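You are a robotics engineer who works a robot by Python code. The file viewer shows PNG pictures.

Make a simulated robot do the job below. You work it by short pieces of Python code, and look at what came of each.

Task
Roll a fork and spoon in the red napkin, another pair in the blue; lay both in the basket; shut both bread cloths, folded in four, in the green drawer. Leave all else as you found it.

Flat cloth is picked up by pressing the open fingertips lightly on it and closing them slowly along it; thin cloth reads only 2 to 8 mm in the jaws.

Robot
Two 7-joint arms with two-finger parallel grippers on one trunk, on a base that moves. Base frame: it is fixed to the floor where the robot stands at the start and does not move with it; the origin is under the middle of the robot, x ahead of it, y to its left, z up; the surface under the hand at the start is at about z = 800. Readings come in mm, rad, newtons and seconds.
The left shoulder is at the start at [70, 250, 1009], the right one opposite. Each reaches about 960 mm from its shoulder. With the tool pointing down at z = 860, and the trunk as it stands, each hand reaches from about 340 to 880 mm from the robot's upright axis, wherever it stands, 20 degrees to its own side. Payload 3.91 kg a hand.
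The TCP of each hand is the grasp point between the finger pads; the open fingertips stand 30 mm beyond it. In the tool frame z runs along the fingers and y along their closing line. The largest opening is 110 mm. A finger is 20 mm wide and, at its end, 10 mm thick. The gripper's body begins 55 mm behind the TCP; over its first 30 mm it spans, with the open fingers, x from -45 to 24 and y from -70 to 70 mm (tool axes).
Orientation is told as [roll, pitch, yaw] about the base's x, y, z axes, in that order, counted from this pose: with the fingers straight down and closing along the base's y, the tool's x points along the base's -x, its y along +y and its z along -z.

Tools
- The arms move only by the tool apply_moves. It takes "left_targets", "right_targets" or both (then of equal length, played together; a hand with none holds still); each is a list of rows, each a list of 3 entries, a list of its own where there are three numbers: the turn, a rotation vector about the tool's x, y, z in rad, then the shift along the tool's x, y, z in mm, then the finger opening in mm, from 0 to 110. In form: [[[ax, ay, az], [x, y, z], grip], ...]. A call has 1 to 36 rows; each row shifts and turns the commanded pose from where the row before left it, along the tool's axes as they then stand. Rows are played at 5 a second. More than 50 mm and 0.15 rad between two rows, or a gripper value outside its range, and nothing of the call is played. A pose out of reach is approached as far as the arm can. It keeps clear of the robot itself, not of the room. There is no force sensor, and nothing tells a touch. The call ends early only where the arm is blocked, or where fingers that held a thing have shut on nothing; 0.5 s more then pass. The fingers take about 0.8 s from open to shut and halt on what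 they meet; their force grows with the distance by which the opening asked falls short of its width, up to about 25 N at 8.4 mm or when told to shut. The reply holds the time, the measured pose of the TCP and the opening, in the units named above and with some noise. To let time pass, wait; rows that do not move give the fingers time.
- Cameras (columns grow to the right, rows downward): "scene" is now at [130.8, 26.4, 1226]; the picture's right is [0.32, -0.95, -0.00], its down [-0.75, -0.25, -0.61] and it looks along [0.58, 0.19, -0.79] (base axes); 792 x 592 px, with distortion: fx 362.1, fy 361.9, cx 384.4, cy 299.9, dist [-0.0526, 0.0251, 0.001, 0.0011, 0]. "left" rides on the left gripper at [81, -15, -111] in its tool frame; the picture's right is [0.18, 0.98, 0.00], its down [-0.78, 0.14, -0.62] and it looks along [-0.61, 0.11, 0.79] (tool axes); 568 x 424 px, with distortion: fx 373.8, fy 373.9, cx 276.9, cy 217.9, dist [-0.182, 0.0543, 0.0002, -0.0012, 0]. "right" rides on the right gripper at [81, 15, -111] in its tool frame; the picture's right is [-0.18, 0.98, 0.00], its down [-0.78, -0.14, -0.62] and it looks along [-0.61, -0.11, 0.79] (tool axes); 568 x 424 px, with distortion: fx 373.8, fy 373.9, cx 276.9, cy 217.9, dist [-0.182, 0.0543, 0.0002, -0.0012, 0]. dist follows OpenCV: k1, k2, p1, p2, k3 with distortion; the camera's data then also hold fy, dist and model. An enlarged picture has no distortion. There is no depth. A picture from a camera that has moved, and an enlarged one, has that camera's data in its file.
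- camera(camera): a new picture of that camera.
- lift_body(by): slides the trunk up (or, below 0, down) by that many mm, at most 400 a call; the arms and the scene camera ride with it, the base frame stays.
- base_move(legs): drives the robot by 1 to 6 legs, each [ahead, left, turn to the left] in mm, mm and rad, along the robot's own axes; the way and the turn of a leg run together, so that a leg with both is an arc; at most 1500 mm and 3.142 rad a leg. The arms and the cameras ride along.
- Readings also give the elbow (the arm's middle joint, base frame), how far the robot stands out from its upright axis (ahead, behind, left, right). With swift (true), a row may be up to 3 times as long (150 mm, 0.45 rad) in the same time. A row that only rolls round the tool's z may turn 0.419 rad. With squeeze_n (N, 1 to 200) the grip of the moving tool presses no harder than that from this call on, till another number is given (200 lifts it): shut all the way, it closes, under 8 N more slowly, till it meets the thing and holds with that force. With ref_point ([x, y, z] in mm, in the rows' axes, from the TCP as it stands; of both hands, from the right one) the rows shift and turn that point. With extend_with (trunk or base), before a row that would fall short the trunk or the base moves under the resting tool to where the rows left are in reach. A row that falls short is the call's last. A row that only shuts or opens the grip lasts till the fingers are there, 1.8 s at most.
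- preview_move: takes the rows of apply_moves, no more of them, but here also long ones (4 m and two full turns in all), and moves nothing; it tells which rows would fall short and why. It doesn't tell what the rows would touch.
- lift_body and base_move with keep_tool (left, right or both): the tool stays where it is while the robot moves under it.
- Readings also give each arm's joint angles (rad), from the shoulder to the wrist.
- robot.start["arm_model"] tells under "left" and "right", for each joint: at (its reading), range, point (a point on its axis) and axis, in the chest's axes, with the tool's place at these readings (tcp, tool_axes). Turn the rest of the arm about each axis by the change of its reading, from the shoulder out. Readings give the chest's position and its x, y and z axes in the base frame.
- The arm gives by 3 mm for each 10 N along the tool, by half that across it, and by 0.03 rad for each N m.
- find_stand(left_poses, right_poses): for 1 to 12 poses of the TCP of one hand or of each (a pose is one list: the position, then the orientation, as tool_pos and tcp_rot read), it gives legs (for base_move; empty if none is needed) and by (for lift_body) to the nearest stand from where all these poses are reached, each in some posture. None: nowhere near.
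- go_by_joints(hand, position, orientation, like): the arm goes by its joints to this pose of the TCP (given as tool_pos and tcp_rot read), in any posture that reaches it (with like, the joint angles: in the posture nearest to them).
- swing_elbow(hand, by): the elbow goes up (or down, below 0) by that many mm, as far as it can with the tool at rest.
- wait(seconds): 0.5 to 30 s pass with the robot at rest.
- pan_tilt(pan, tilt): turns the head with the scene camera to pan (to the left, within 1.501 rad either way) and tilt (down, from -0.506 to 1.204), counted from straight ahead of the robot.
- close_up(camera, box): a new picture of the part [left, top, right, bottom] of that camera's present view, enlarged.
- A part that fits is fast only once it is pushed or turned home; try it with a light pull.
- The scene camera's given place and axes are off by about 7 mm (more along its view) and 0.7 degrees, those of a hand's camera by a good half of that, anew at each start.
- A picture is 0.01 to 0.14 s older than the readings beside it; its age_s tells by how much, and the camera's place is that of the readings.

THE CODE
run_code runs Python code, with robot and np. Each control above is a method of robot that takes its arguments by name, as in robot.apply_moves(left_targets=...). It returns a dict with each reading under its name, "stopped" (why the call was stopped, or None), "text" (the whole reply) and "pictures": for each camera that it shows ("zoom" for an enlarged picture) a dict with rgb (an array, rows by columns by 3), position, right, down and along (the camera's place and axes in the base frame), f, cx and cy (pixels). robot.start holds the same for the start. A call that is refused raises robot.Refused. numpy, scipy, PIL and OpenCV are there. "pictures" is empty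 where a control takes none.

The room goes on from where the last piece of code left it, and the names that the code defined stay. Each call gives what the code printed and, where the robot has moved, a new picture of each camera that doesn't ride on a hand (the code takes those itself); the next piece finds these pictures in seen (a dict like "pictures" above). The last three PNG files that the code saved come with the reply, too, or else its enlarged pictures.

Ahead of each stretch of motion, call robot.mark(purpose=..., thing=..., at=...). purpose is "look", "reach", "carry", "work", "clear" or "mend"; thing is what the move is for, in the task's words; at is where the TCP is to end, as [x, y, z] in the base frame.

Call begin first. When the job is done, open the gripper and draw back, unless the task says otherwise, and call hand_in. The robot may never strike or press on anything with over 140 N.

Request:
begin()

```text
The code runs in /workdir/runs/start0.
time_s: 0.0
left_tool_pos: [492.1, 292.2, 884.7]
left_tcp_rot: [0.007, -0.002, 0.004]
left_width: 110.1
left_joint angles: [1.658, 1.072, -1.48, 2.08, 1.679, -1.7, 1.019]
left_elbow: [278.0, 591.9, 1029.1]
right_tool_pos: [656.8, -140.5, 947.4]
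right_tcp_rot: [0.002, 0.002, 0.005]
right_width: 110.1
right_joint angles: [1.792, 0.504, -1.571, 1.435, -1.393, 1.7, -2.206]
right_elbow: [421.0, -426.0, 1088.1]
trunk travel left (down, up): [-444.0, 496.0]
robot x, y, heading: [-1.3, -1.6, 0.007]
stands out: [710.0, 290.0, 670.0, 500.0]
chest position: [4.1, 0.6, 1008.7]
chest axes: [[1.0, 0.0, -0.004], [0.0, 1.0, -0.0007], [0.004, 0.0007, 1.0]]
head pan, tilt: [0.323, 0.909]
at 0 s; pictures: scene
```

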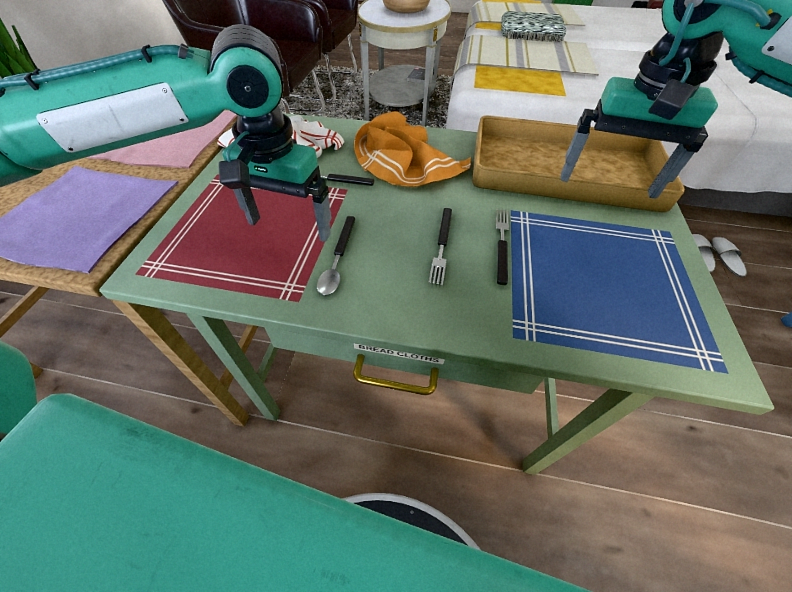

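```python
import json
print(robot.start.keys())
print(robot.start['text'])
print(json.dumps(robot.start['arm_model']))
from PIL import Image
def save(p,name,sc=1):
    im=Image.fromarray(p['rgb'] if isinstance(p,dict) else p)
    if sc!=1: im=im.resize((int(im.width*sc),int(im.height*sc)),Image.LANCZOS)
    im.save(name)
s=robot.camera(camera='scene')['pictures']['scene']
print({k:v for k,v in s.items() if k!='rgb'})
l=robot.camera(camera='left')['pictures']['left']
r=robot.camera(camera='right')['pictures']['right']
save(s,'s.png',2);save(l,'l.png',2);save(r,'r.png',2)
```

```text
dict_keys(['stopped', 'text', 'time_s', 'left_tool_pos', 'left_tcp_rot', 'left_width', 'left_joint angles', 'left_elbow', 'right_tool_pos', 'right_tcp_rot', 'right_width', 'right_joint angles', 'right_elbow', 'trunk travel left (down, up)', 'robot x, y, heading', 'stands out', 'chest position', 'chest axes', 'head pan, tilt', 'pictures', 'arm_model'])
time_s: 0.0
left_tool_pos: [492.1, 292.2, 884.7]
left_tcp_rot: [0.007, -0.002, 0.004]
left_width: 110.1
left_joint angles: [1.658, 1.072, -1.48, 2.08, 1.679, -1.7, 1.019]
left_elbow: [278.0, 591.9, 1029.1]
right_tool_pos: [656.8, -140.5, 947.4]
right_tcp_rot: [0.002, 0.002, 0.005]
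right_width: 110.1
right_joint angles: [1.792, 0.504, -1.571, 1.435, -1.393, 1.7, -2.206]
right_elbow: [421.0, -426.0, 1088.1]
trunk travel left (down, up): [-444.0, 496.0]
robot x, y, heading: [-1.3, -1.6, 0.007]
stands out: [710.0, 290.0, 670.0, 500.0]
chest position: [4.1, 0.6, 1008.7]
chest axes: [[1.0, 0.0, -0.004], [0.0, 1.0, -0.0007], [0.004, 0.0007, 1.0]]
head pan, tilt: [0.323, 0.909]
{"left": {"at": [1.65719, 1.07216, -1.48056, 2.08043, 1.6797, -1.6996, 1.01997], "range": [[-1.15192, 2.96706], [-0.40143, 2.56563], [-2.56563, 2.56563], [0.03491, 2.51327], [-2.86234, 2.86234], [-2.00713, 2.00713], [-3.00197, 3.00197]], "point": [[66.0, 173.7, 0.7], [66.0, 249.3, 0.8], [123.1, 354.7, 6.0], [273.7, 591.0, 21.7], [352.1, 501.7, 39.0], [483.2, 289.3, 70.6], [483.7, 289.8, 15.6]], "axis": [[0.0, -1.0, -0.0007], [-0.0904, -0.0007, 0.9959], [-0.4763, -0.8782, -0.0438], [0.1689, -0.0424, -0.9847], [-0.5209, 0.8443, -0.1257], [-0.8502, -0.5264, -0.0127], [-0.0093, -0.0091, 0.9999]], "slides": [false, false, false, false, false, false, false], "tcp": [485.0, 291.0, -119.4], "tool_axes": [[-0.9999, -0.0036, -0.0094], [-0.0036, 1.0, 0.0091], [0.0093, 0.0091, -0.9999]]}, "right": {"at": [1.79228, 0.50527, -1.57045, 1.43484, -1.39277, 1.69925, -2.20557], "range": [[-1.15192, 2.96706], [-0.40143, 2.56563], [-2.56563, 2.56563], [0.03491, 2.51327], [-2.86234, 2.86234], [-2.00713, 2.00713], [-3.00197, 3.00197]], "point": [[66.0, -175.1, 0.5], [66.0, -250.7, 0.4], [168.3, -308.8, 23.8], [416.6, -426.9, 80.7], [501.2, -344.0, 100.2], [647.9, -142.4, 134.1], [648.2, -142.2, 79.1]], "axis": [[0.0, -1.0, -0.0007], [0.2235, 0.0007, -0.9747], [0.8529, -0.4841, 0.1953], [-0.2237, -0.001, 0.9747], [0.5829, 0.8013, 0.1346], [-0.8084, 0.5886, -0.0032], [0.0065, 0.0034, -1.0]], "slides": [false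, false, false, false, false, false, false], "tcp": [649.1, -141.7, -55.9], "tool_axes": [[-1.0, -0.0054, -0.0065], [-0.0054, 1.0, 0.0034], [0.0065, 0.0034, -1.0]]}}
{'position': array([ 130.8,   26.4, 1226. ]), 'right': array([ 3.176e-01, -9.482e-01, -6.000e-04]), 'down': array([-0.7506, -0.2511, -0.6112]), 'along': array([ 0.5794,  0.1946, -0.7915]), 'f': 362.1, 'cx': 384.4, 'cy': 299.9, 'fy': 361.9, 'dist': array([-0.0526,  0.0251,  0.001 ,  0.0011,  0.    ]), 'model': 'radial', 'age_s': 0.023}
at 0 s; pictures: s.png, l.png, r.png
```

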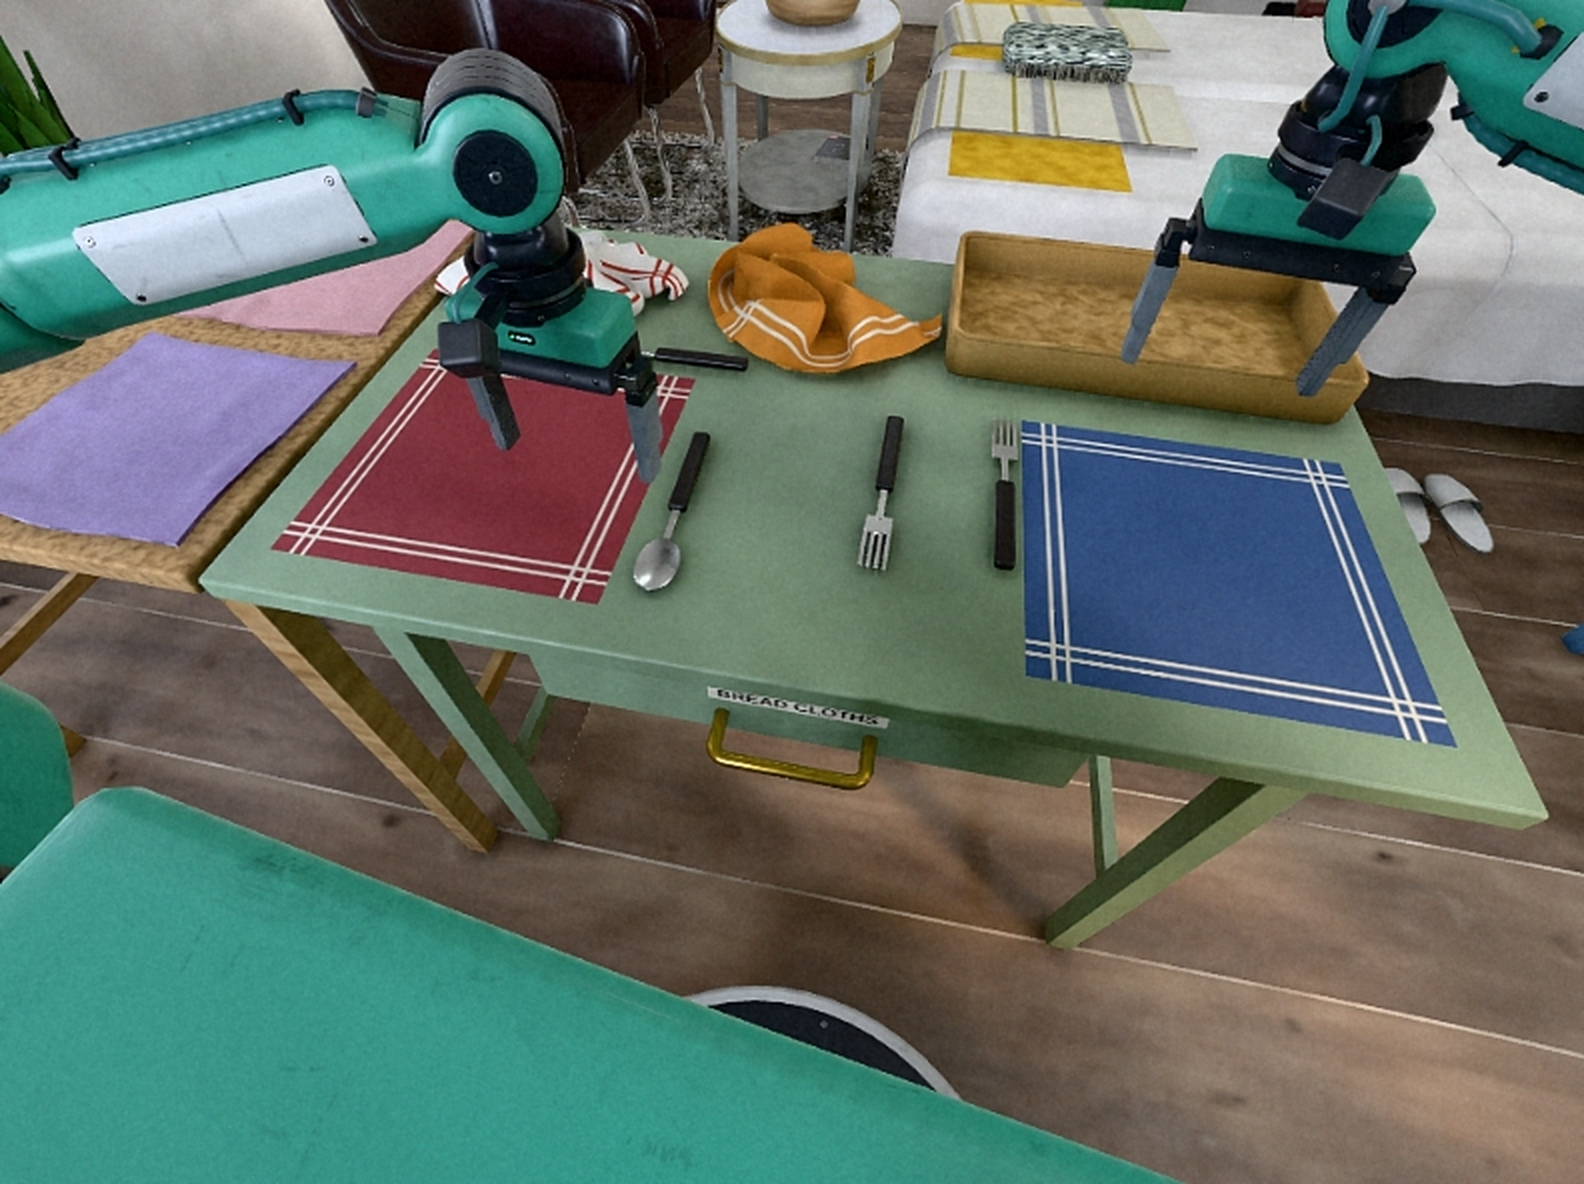

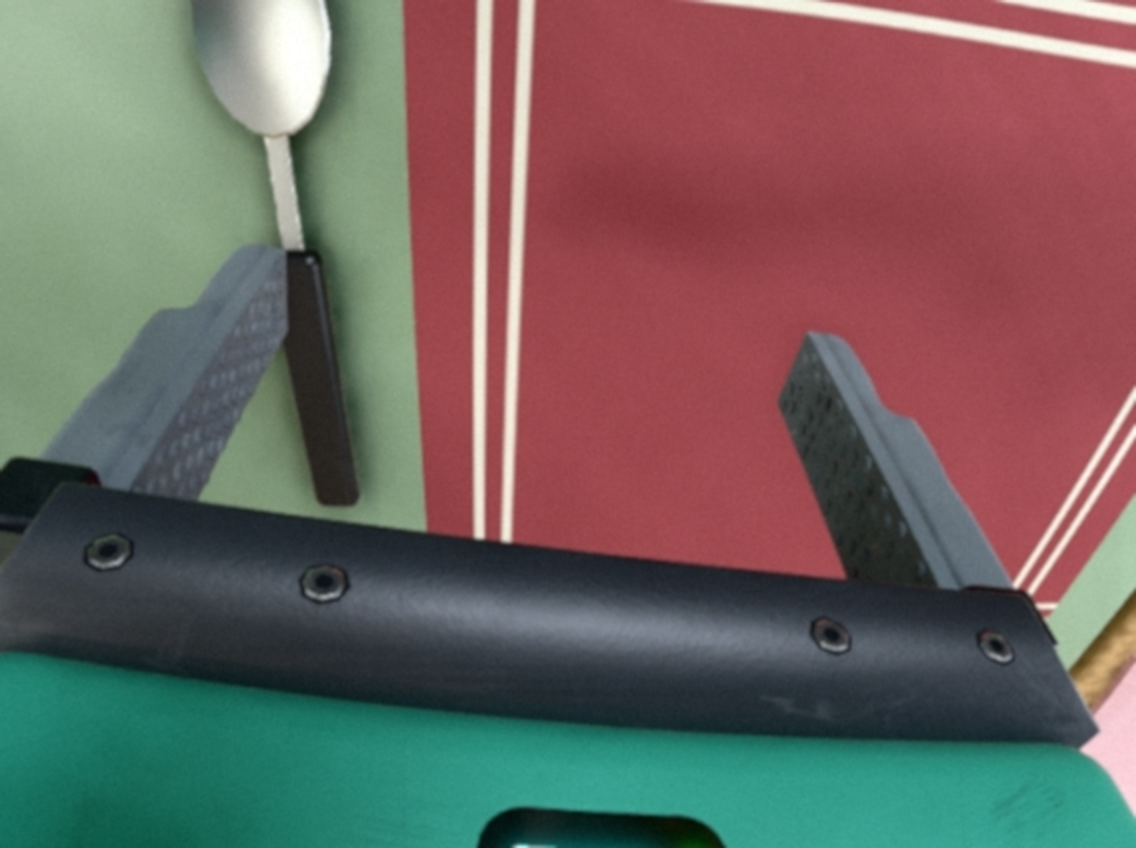

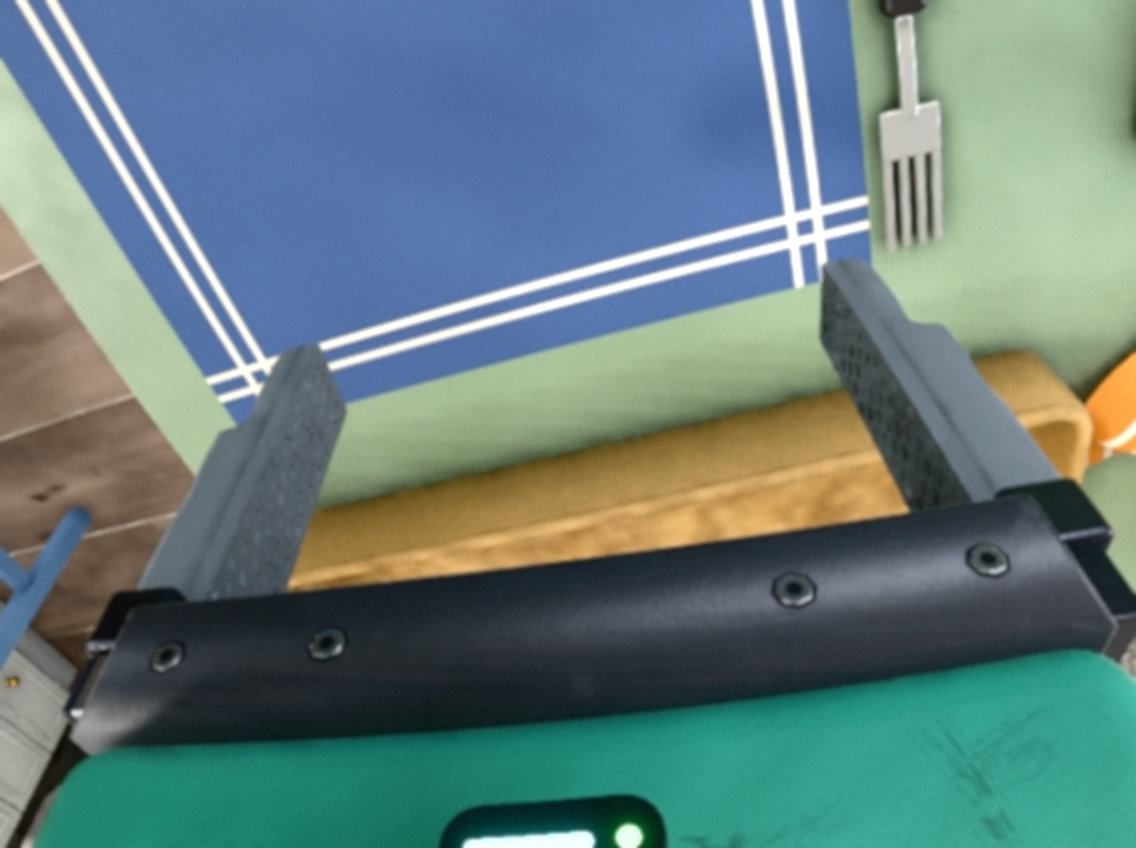

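```python
import cv2
from scipy.spatial.transform import Rotation as Rot
def camK(p):
    K=np.array([[p['f'],0,p['cx']],[0,p.get('fy',p['f']),p['cy']],[0,0,1.]])
    d=np.array(p.get('dist',np.zeros(5)) if p.get('dist',None) is not None else np.zeros(5),float)
    return K,d
def camR(p):
    R=np.array([p['right'],p['down'],p['along']],float)
    u,_,vt=np.linalg.svd(R); return u@vt
def ray(p,uv):
    K,d=camK(p)
    n=cv2.undistortPointsIter(np.array(uv,float).reshape(-1,1,2),K,d,None,None,(3,100,1e-9)).reshape(-1,2)
    v=np.c_[n,np.ones(len(n))]@camR(p)
    return v/np.linalg.norm(v,axis=1)[:,None]
def unp(p,uv,z=800):
    v=ray(p,uv); o=np.array(p['position'],float)
    t=(z-o[2])/v[:,2]
    r=o+v*t[:,None]
    return r[0] if np.ndim(uv)==1 else r
def proj(p,X):
    X=np.array(X,float); one=X.ndim==1; X=X.reshape(-1,3)
    c=(X-p['position'])@camR(p).T
    K,d=camK(p)
    x=c[:,0]/c[:,2];y=c[:,1]/c[:,2];r2=x*x+y*y
    k=1+d[0]*r2+d[1]*r2**2+d[4]*r2**3
    xd=x*k+2*d[2]*x*y+d[3]*(r2+2*x*x); yd=y*k+d[2]*(r2+2*y*y)+2*d[3]*x*y
    uv=np.c_[K[0,0]*xd+K[0,2],K[1,1]*yd+K[1,2]]
    uv[(c[:,2]<=0)|(r2>3.5)]=-1000
    return uv[0] if one else uv
def tri(ps,uvs):
    A=np.zeros((3,3));b=np.zeros(3)
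    for p,uv in zip(ps,uvs):
        v=ray(p,uv)[0];M=np.eye(3)-np.outer(v,v);A+=M;b+=M@p['position']
    X=np.linalg.solve(A,b)
    e=[np.linalg.norm(np.cross(X-p['position'],ray(p,uv)[0])) for p,uv in zip(ps,uvs)]
    return X,e
def top(p,xr=(300,950),yr=(-450,650),z=800,sc=1.3,grid=50,name=None):
    # top view: up = +x, left = +y
    xs=np.arange(xr[1],xr[0],-1/sc); ys=np.arange(yr[1],yr[0],-1/sc)
    Y,X=np.meshgrid(ys,xs)
    uv=proj(p,np.c_[X.ravel(),Y.ravel(),np.full(X.size,z)]).reshape(X.shape+(2,)).astype(np.float32)
    im=cv2.remap(np.ascontiguousarray(p['rgb']),uv[...,0],uv[...,1],cv2.INTER_CUBIC)
    if grid:
        ov=im.copy()
        for x in np.arange(np.ceil(xr[0]/grid)*grid,xr[1],grid):
            r_=int(round((xr[1]-x)*sc)); cv2.line(ov,(0,r_),(im.shape[1],r_),(255,255,255),1)
        for y in np.arange(np.ceil(yr[0]/grid)*grid,yr[1],grid):
            c_=int(round((yr[1]-y)*sc)); cv2.line(ov,(c_,0),(c_,im.shape[0]),(255,255,255),1)
        im=cv2.addWeighted(im,0.72,ov,0.28,0)
        for x in np.arange(np.ceil(xr[0]/grid)*grid,xr[1],grid):
            r_=int(round((xr[1]-x)*sc)); cv2.putText(im,str(int(x)),(2,r_-2),0,0.42,(255,255,0),1,cv2.LINE_AA)
        for y in np.arange(np.ceil(yr[0]/grid)*grid,yr[1],grid):
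            c_=int(round((yr[1]-y)*sc)); cv2.putText(im,str(int(y)),(c_+2,12),0,0.42,(255,255,0),1,cv2.LINE_AA)
    if name: Image.fromarray(im).save(name)
    return im
s0=s;l0=l;r0=r
top(s,name='top.png')
z=robot.close_up(camera='scene',box=[190,80,490,230])['pictures']['zoom'];save(z,'z1.png'); print(z['rgb'].shape,{k:v for k,v in z.items() if k!='rgb'})
z=robot.close_up(camera='scene',box=[250,290,570,430])['pictures']['zoom'];save(z,'z2.png')
```

```text
(588, 792, 3) {'position': array([ 130.8,   26.4, 1226. ]), 'right': array([ 3.176e-01, -9.482e-01, -6.000e-04]), 'down': array([-0.7506, -0.2511, -0.6112]), 'along': array([ 0.5794,  0.1946, -0.7915]), 'f': 932.2, 'cx': 515.0, 'cy': 675.5, 'age_s': 0.023}
at 0 s; pictures: top.png, z1.png, z2.png
```

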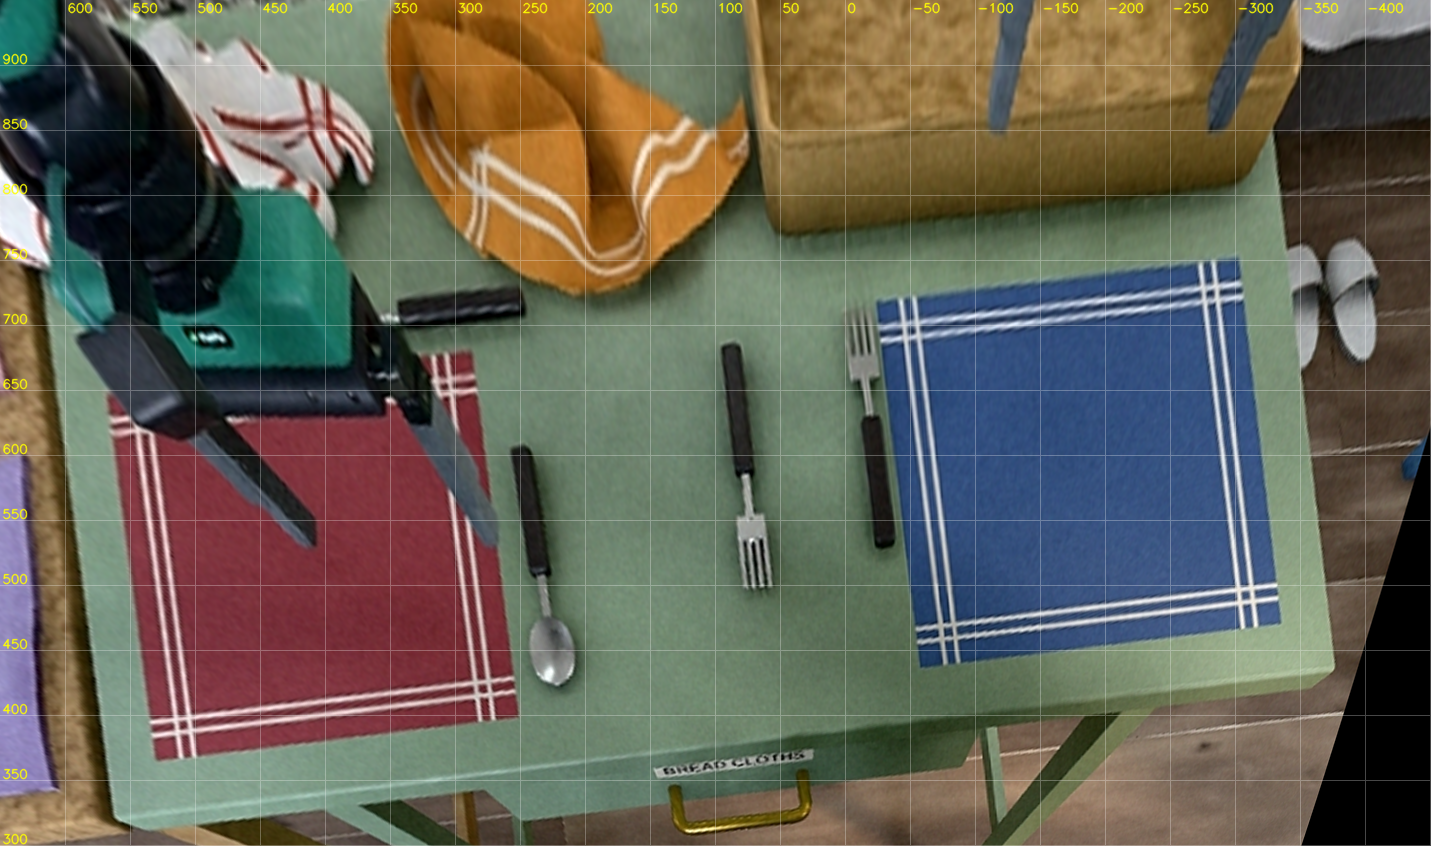

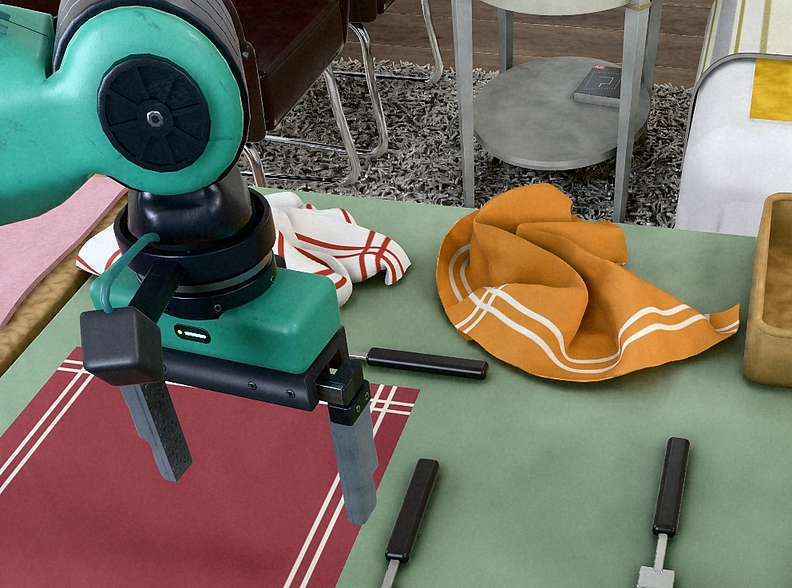

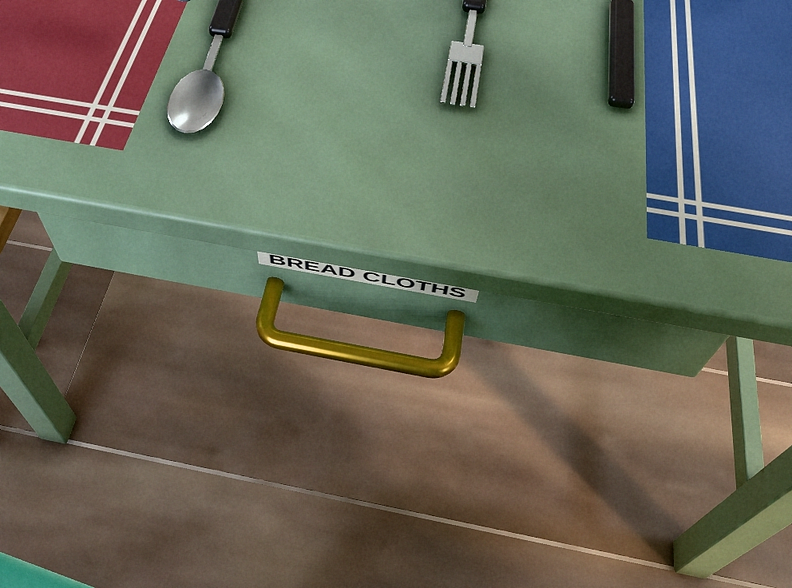

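```python
z=robot.close_up(camera='scene',box=[0,90,260,300])['pictures']['zoom'];save(z,'z1.png',1.5)
z=robot.close_up(camera='scene',box=[440,80,720,250])['pictures']['zoom'];save(z,'z2.png',1.5)
z=robot.close_up(camera='scene',box=[340,95,490,200])['pictures']['zoom'];save(z,'z3.png',1.5)
```

```text
at 0 s; pictures: z1.png, z2.png, z3.png
```

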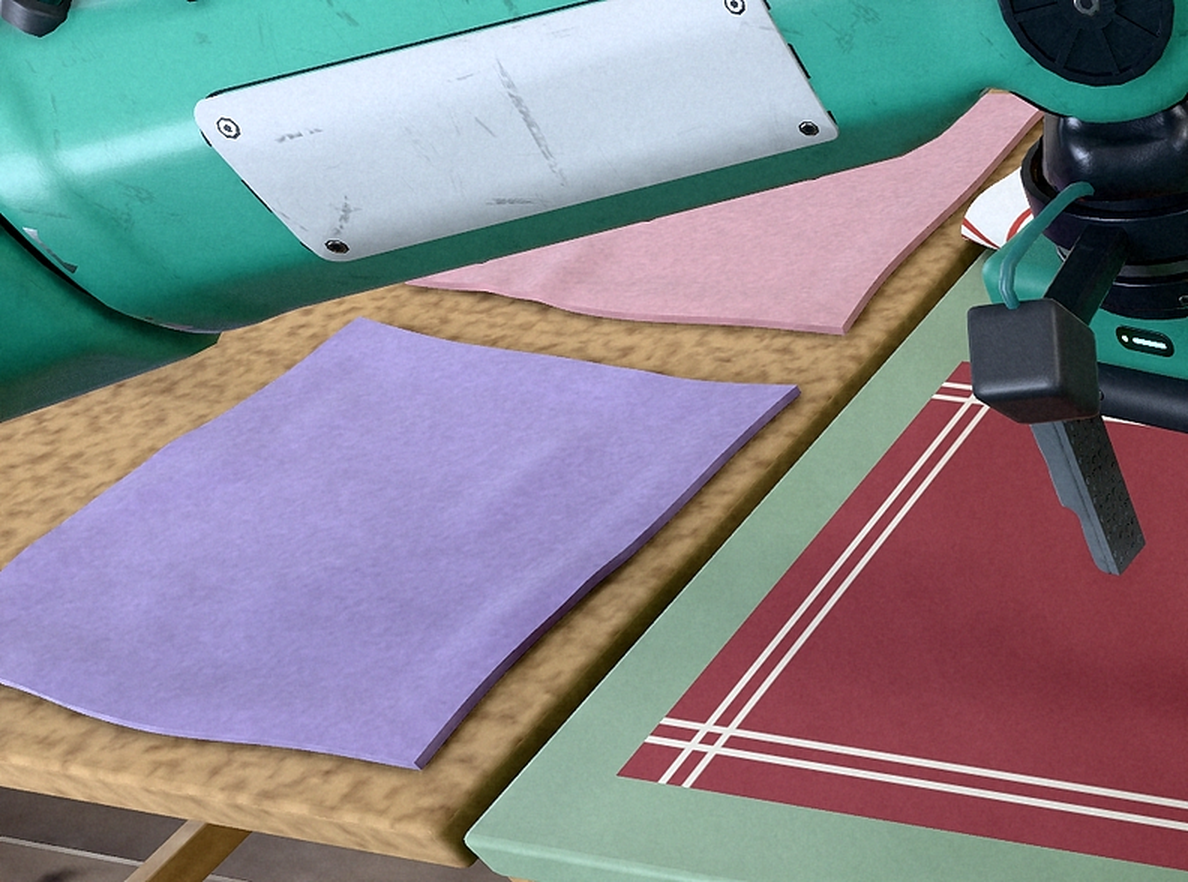

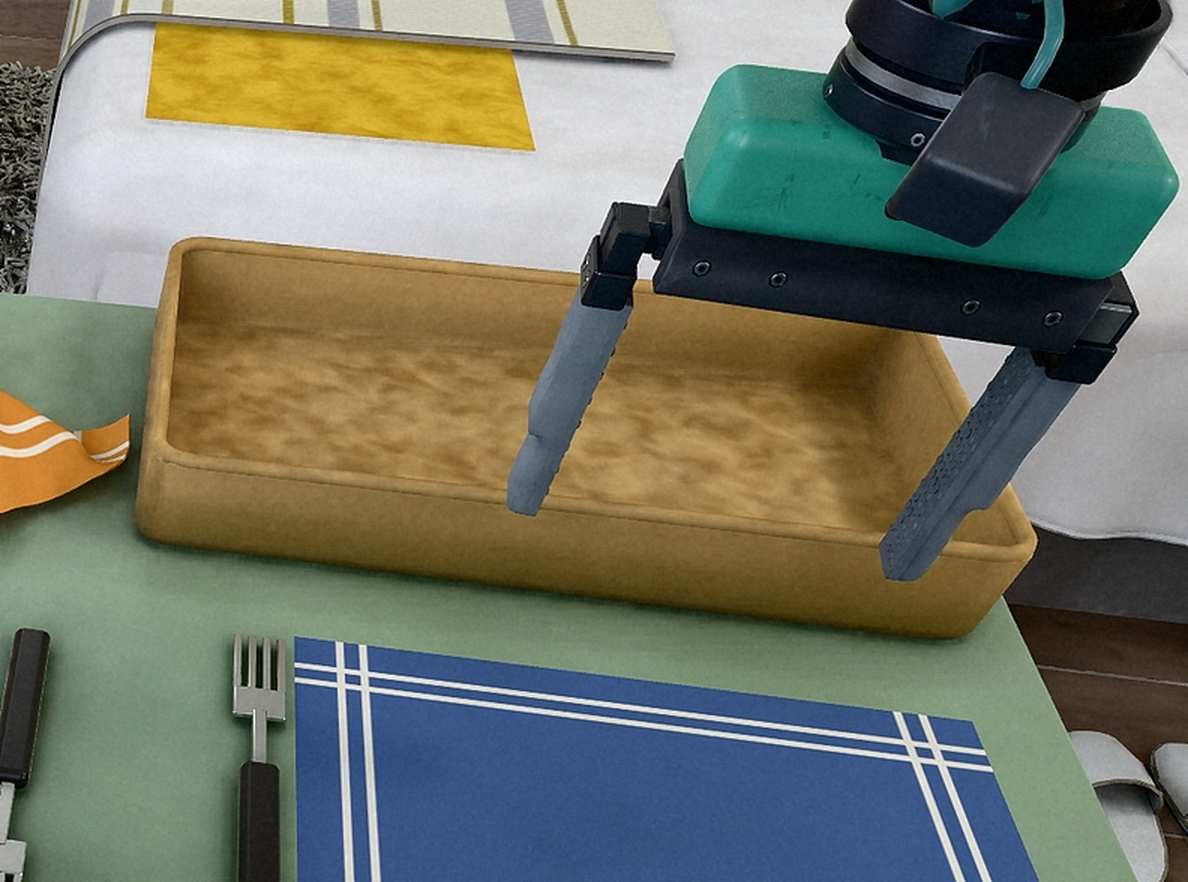

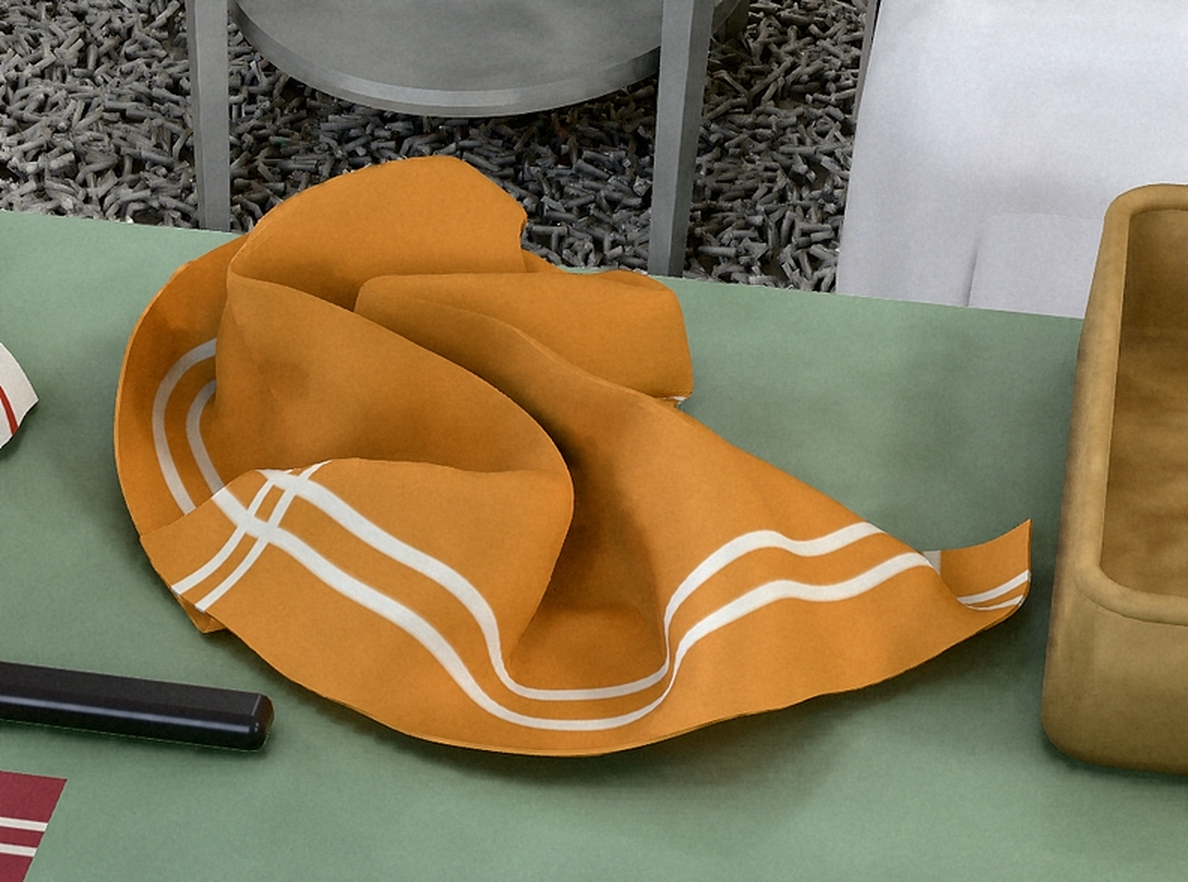

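```python
robot.mark(purpose='look',thing='bread cloths',at=[492,292,885])
o=robot.pan_tilt(pan=0.95,tilt=0.75)
s=robot.camera(camera='scene')['pictures']['scene'];save(s,'s.png',2); s1=s
print(o['text'])
```

```text
time_s: 1.4
left_tool_pos: [492.1, 292.6, 884.6]
left_tcp_rot: [0.007, 0.0, 0.004]
left_width: 110.1
left_joint angles: [1.656, 1.073, -1.48, 2.08, 1.681, -1.7, 1.019]
left_elbow: [278.0, 591.9, 1029.1]
right_tool_pos: [657.0, -140.1, 947.6]
right_tcp_rot: [0.002, 0.002, 0.005]
right_width: 110.1
right_joint angles: [1.792, 0.504, -1.571, 1.433, -1.393, 1.7, -2.206]
right_elbow: [421.1, -425.1, 1088.1]
trunk travel left (down, up): [-444.0, 496.0]
robot x, y, heading: [-1.3, -1.6, 0.007]
stands out: [710.0, 290.0, 670.0, 500.0]
chest position: [4.0, 0.7, 1008.7]
chest axes: [[1.0, 0.0, -0.004], [0.0, 1.0, -0.0007], [0.004, 0.0007, 1.0]]
head pan, tilt: [0.951, 0.752]
at 1 s; pictures: scene, s.png
```

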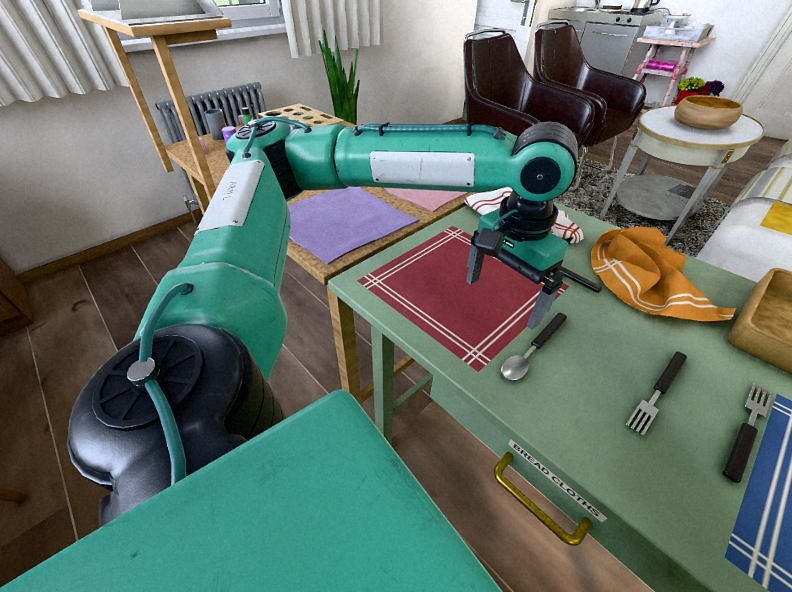

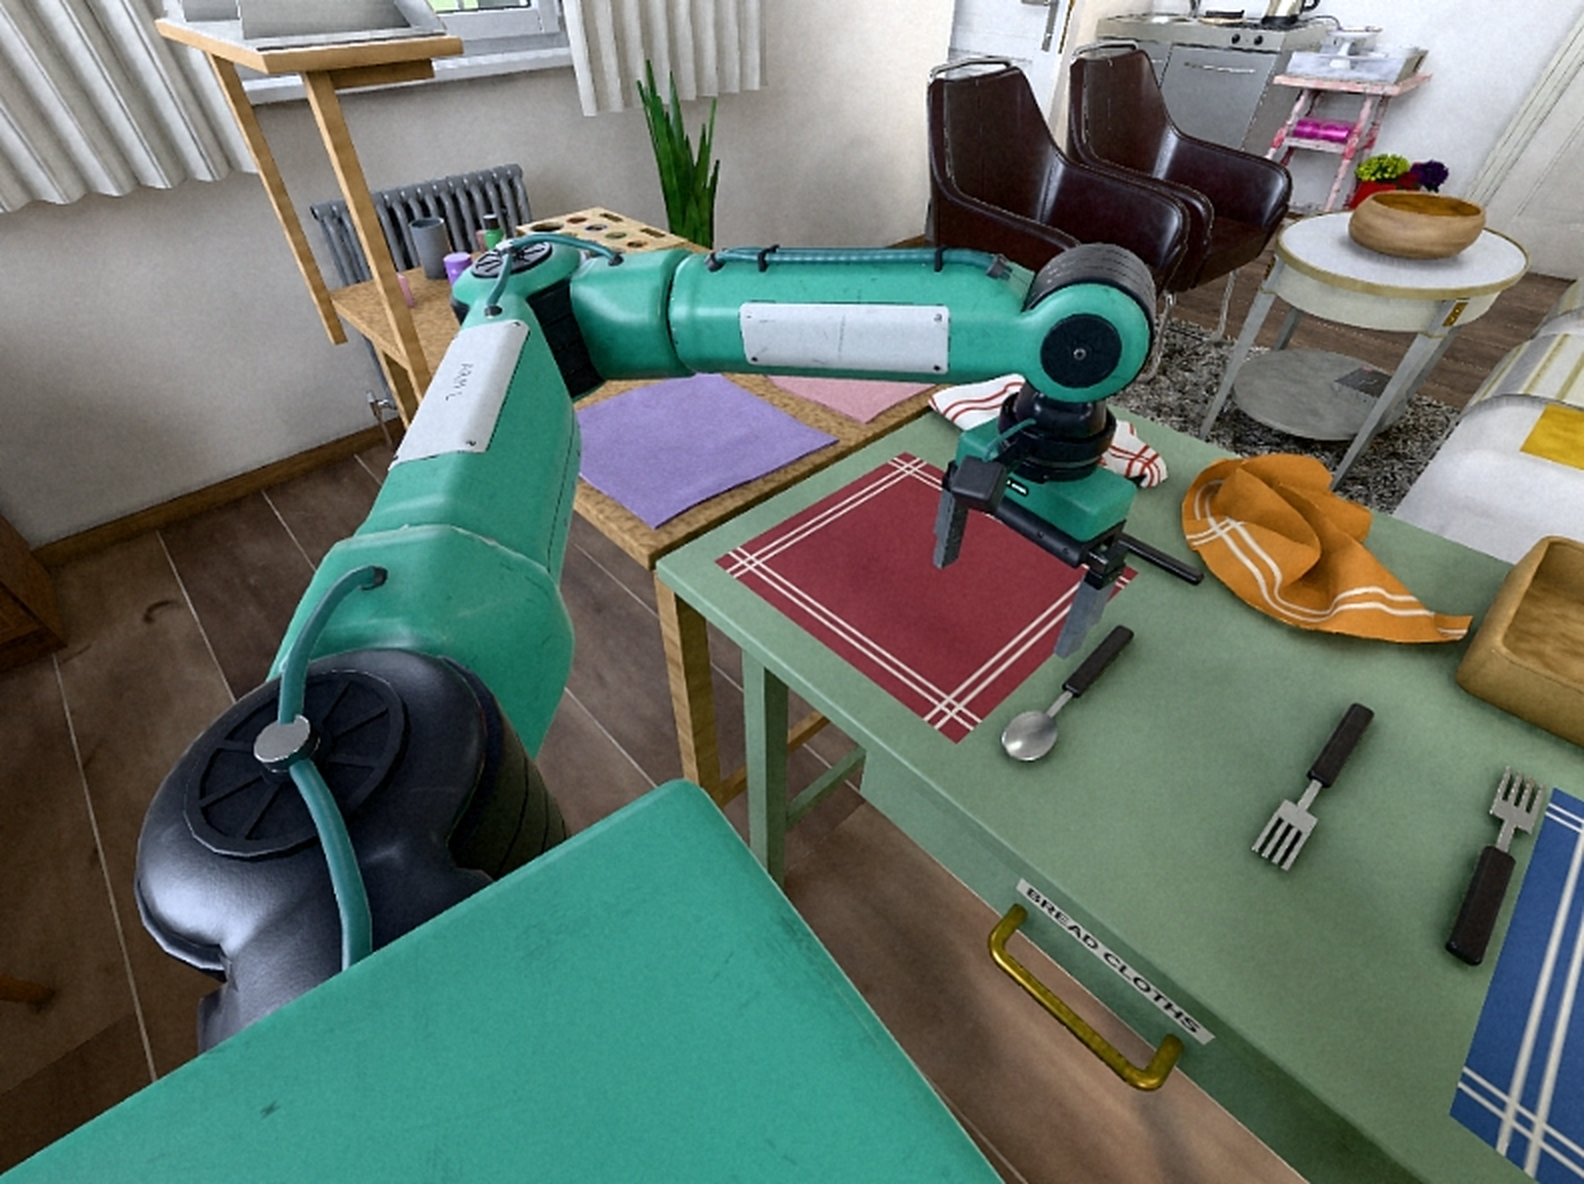

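```python
z1=robot.close_up(camera='left',box=[0,0,360,270])['pictures']['zoom'];save(z1,'z1.png',2)
z2=robot.close_up(camera='scene',box=[470,290,792,530])['pictures']['zoom'];save(z2,'z2.png',2)
z3=robot.close_up(camera='right',box=[340,0,540,150])['pictures']['zoom'];save(z3,'z3.png',2)
print(z1['rgb'].shape,z2['rgb'].shape)
```

```text
(421, 568, 3) (588, 792, 3)
at 1 s; pictures: z1.png, z2.png, z3.png
```

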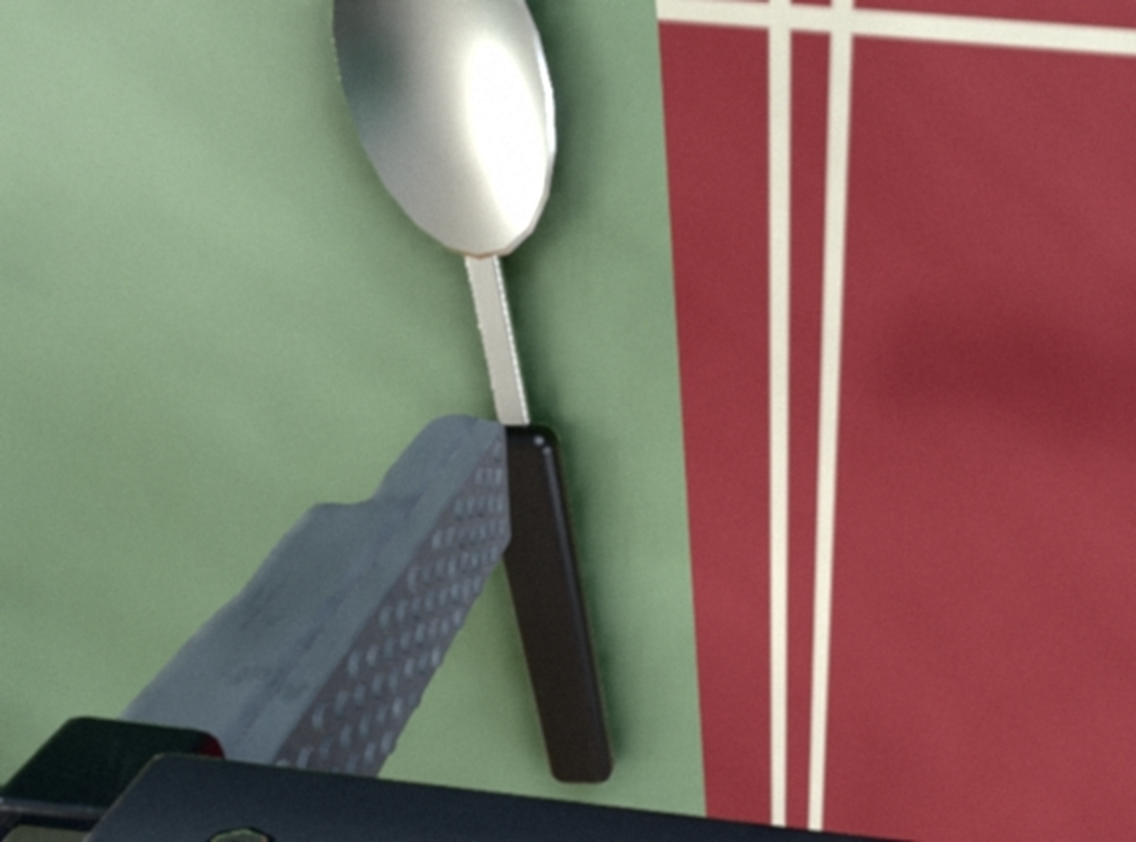

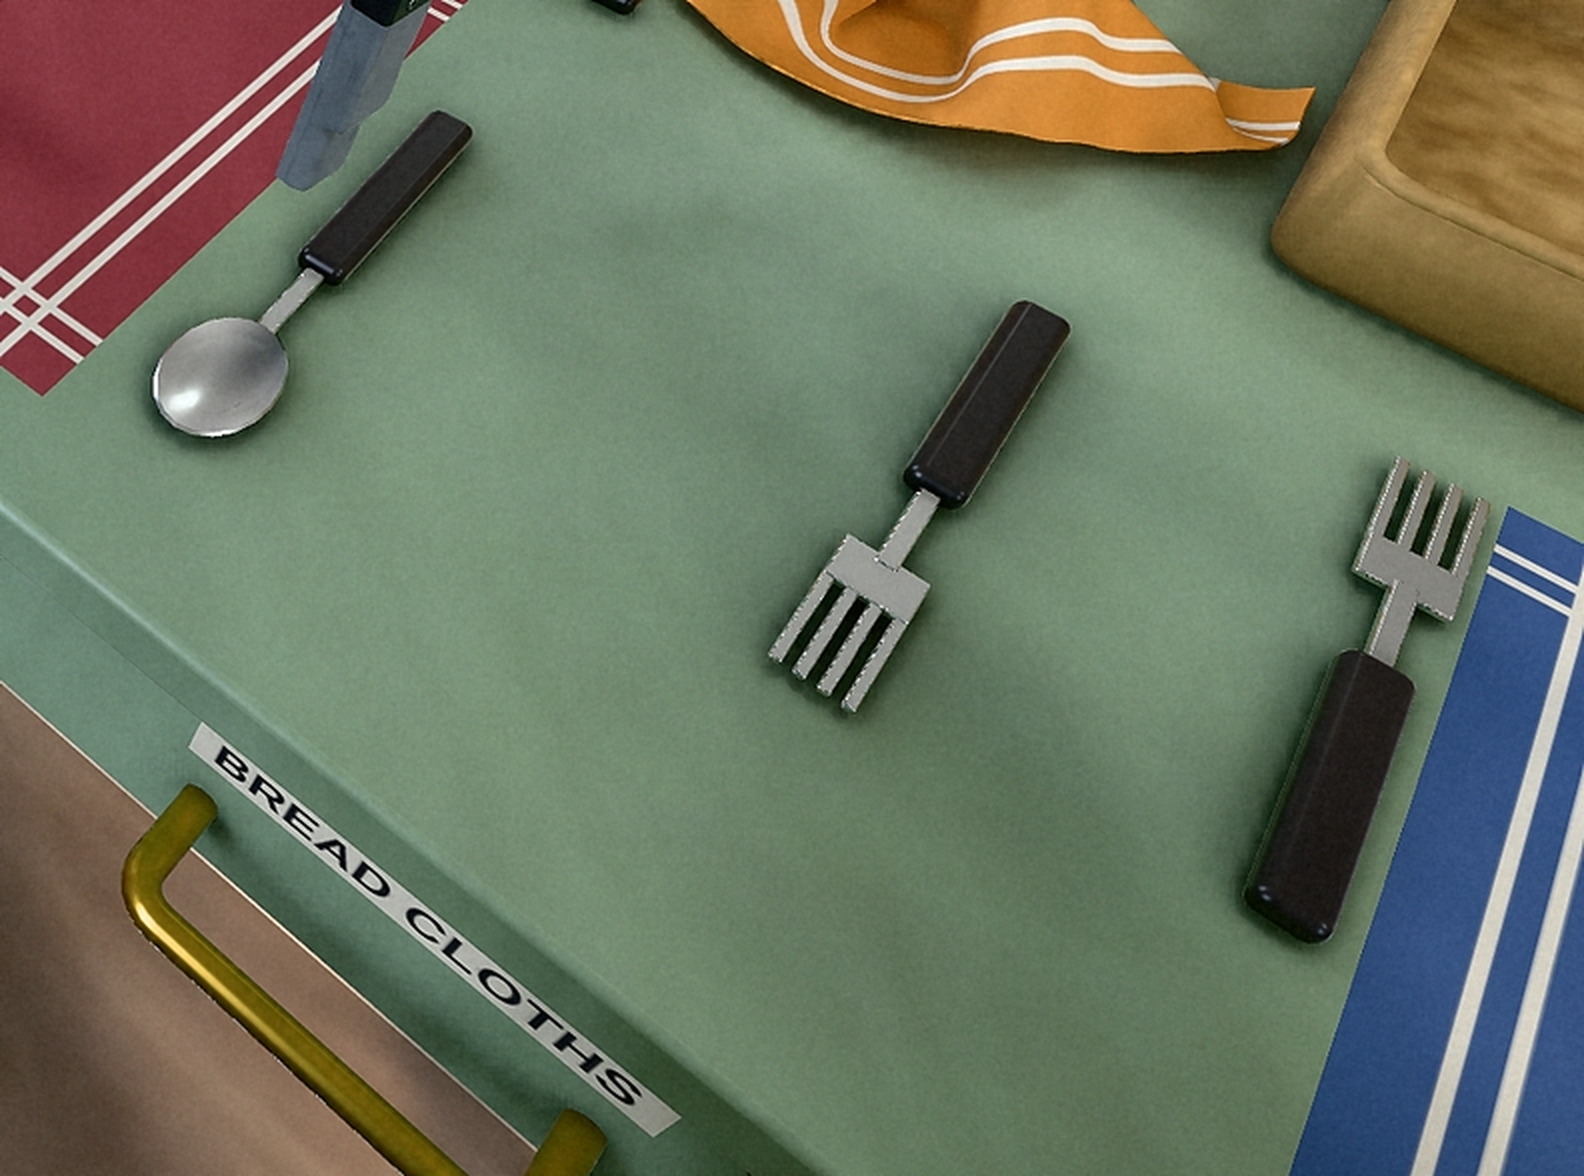

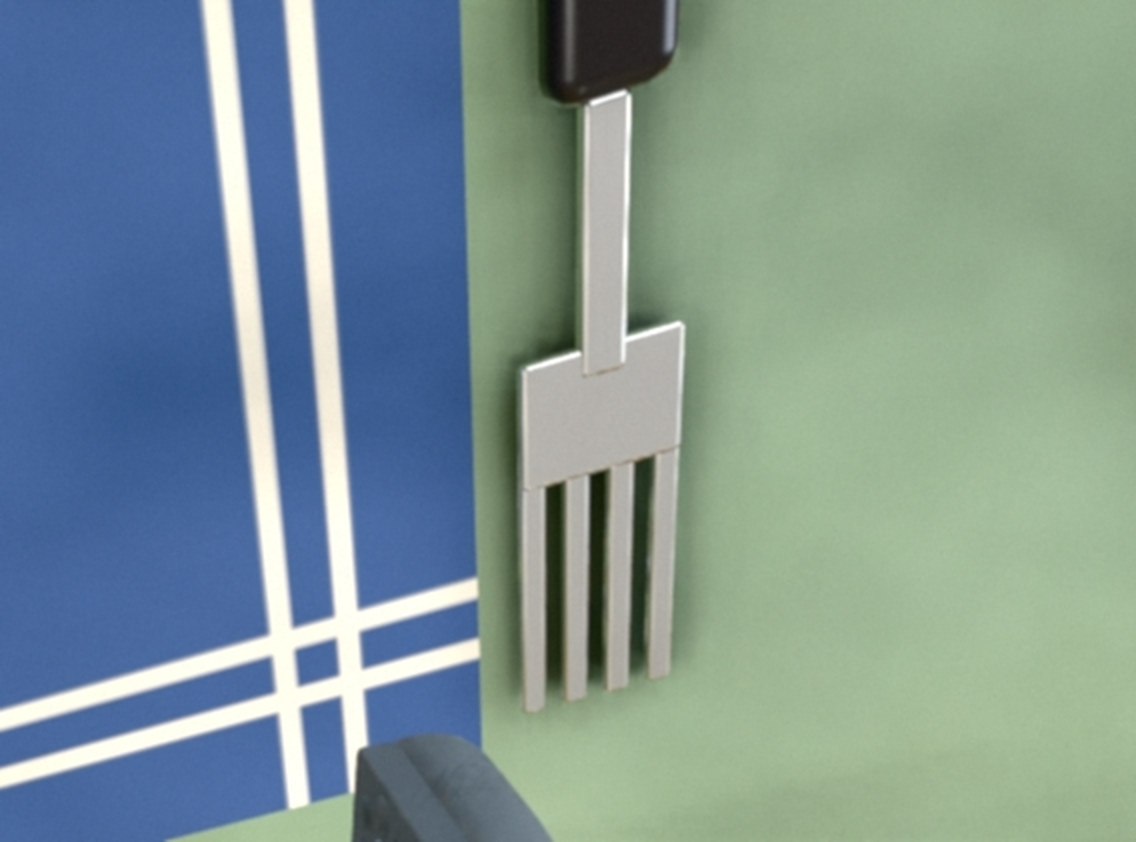

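```python
a=top(s0,xr=(380,720),yr=(180,520),sc=2.2,grid=20); b=top(l0,xr=(380,720),yr=(180,520),sc=2.2,grid=20)
Image.fromarray(np.hstack([a,b])).save('a.png')
a=top(s0,xr=(560,860),yr=(-340,60),sc=2,grid=20); b=top(r0,xr=(560,860),yr=(-340,60),sc=2,grid=20)
Image.fromarray(np.hstack([a,b])).save('b.png')
a=top(s1,xr=(300,950),yr=(-100,700),sc=1.6,grid=50,name='c.png')
```

```text
at 1 s; pictures: a.png, b.png, c.png
```

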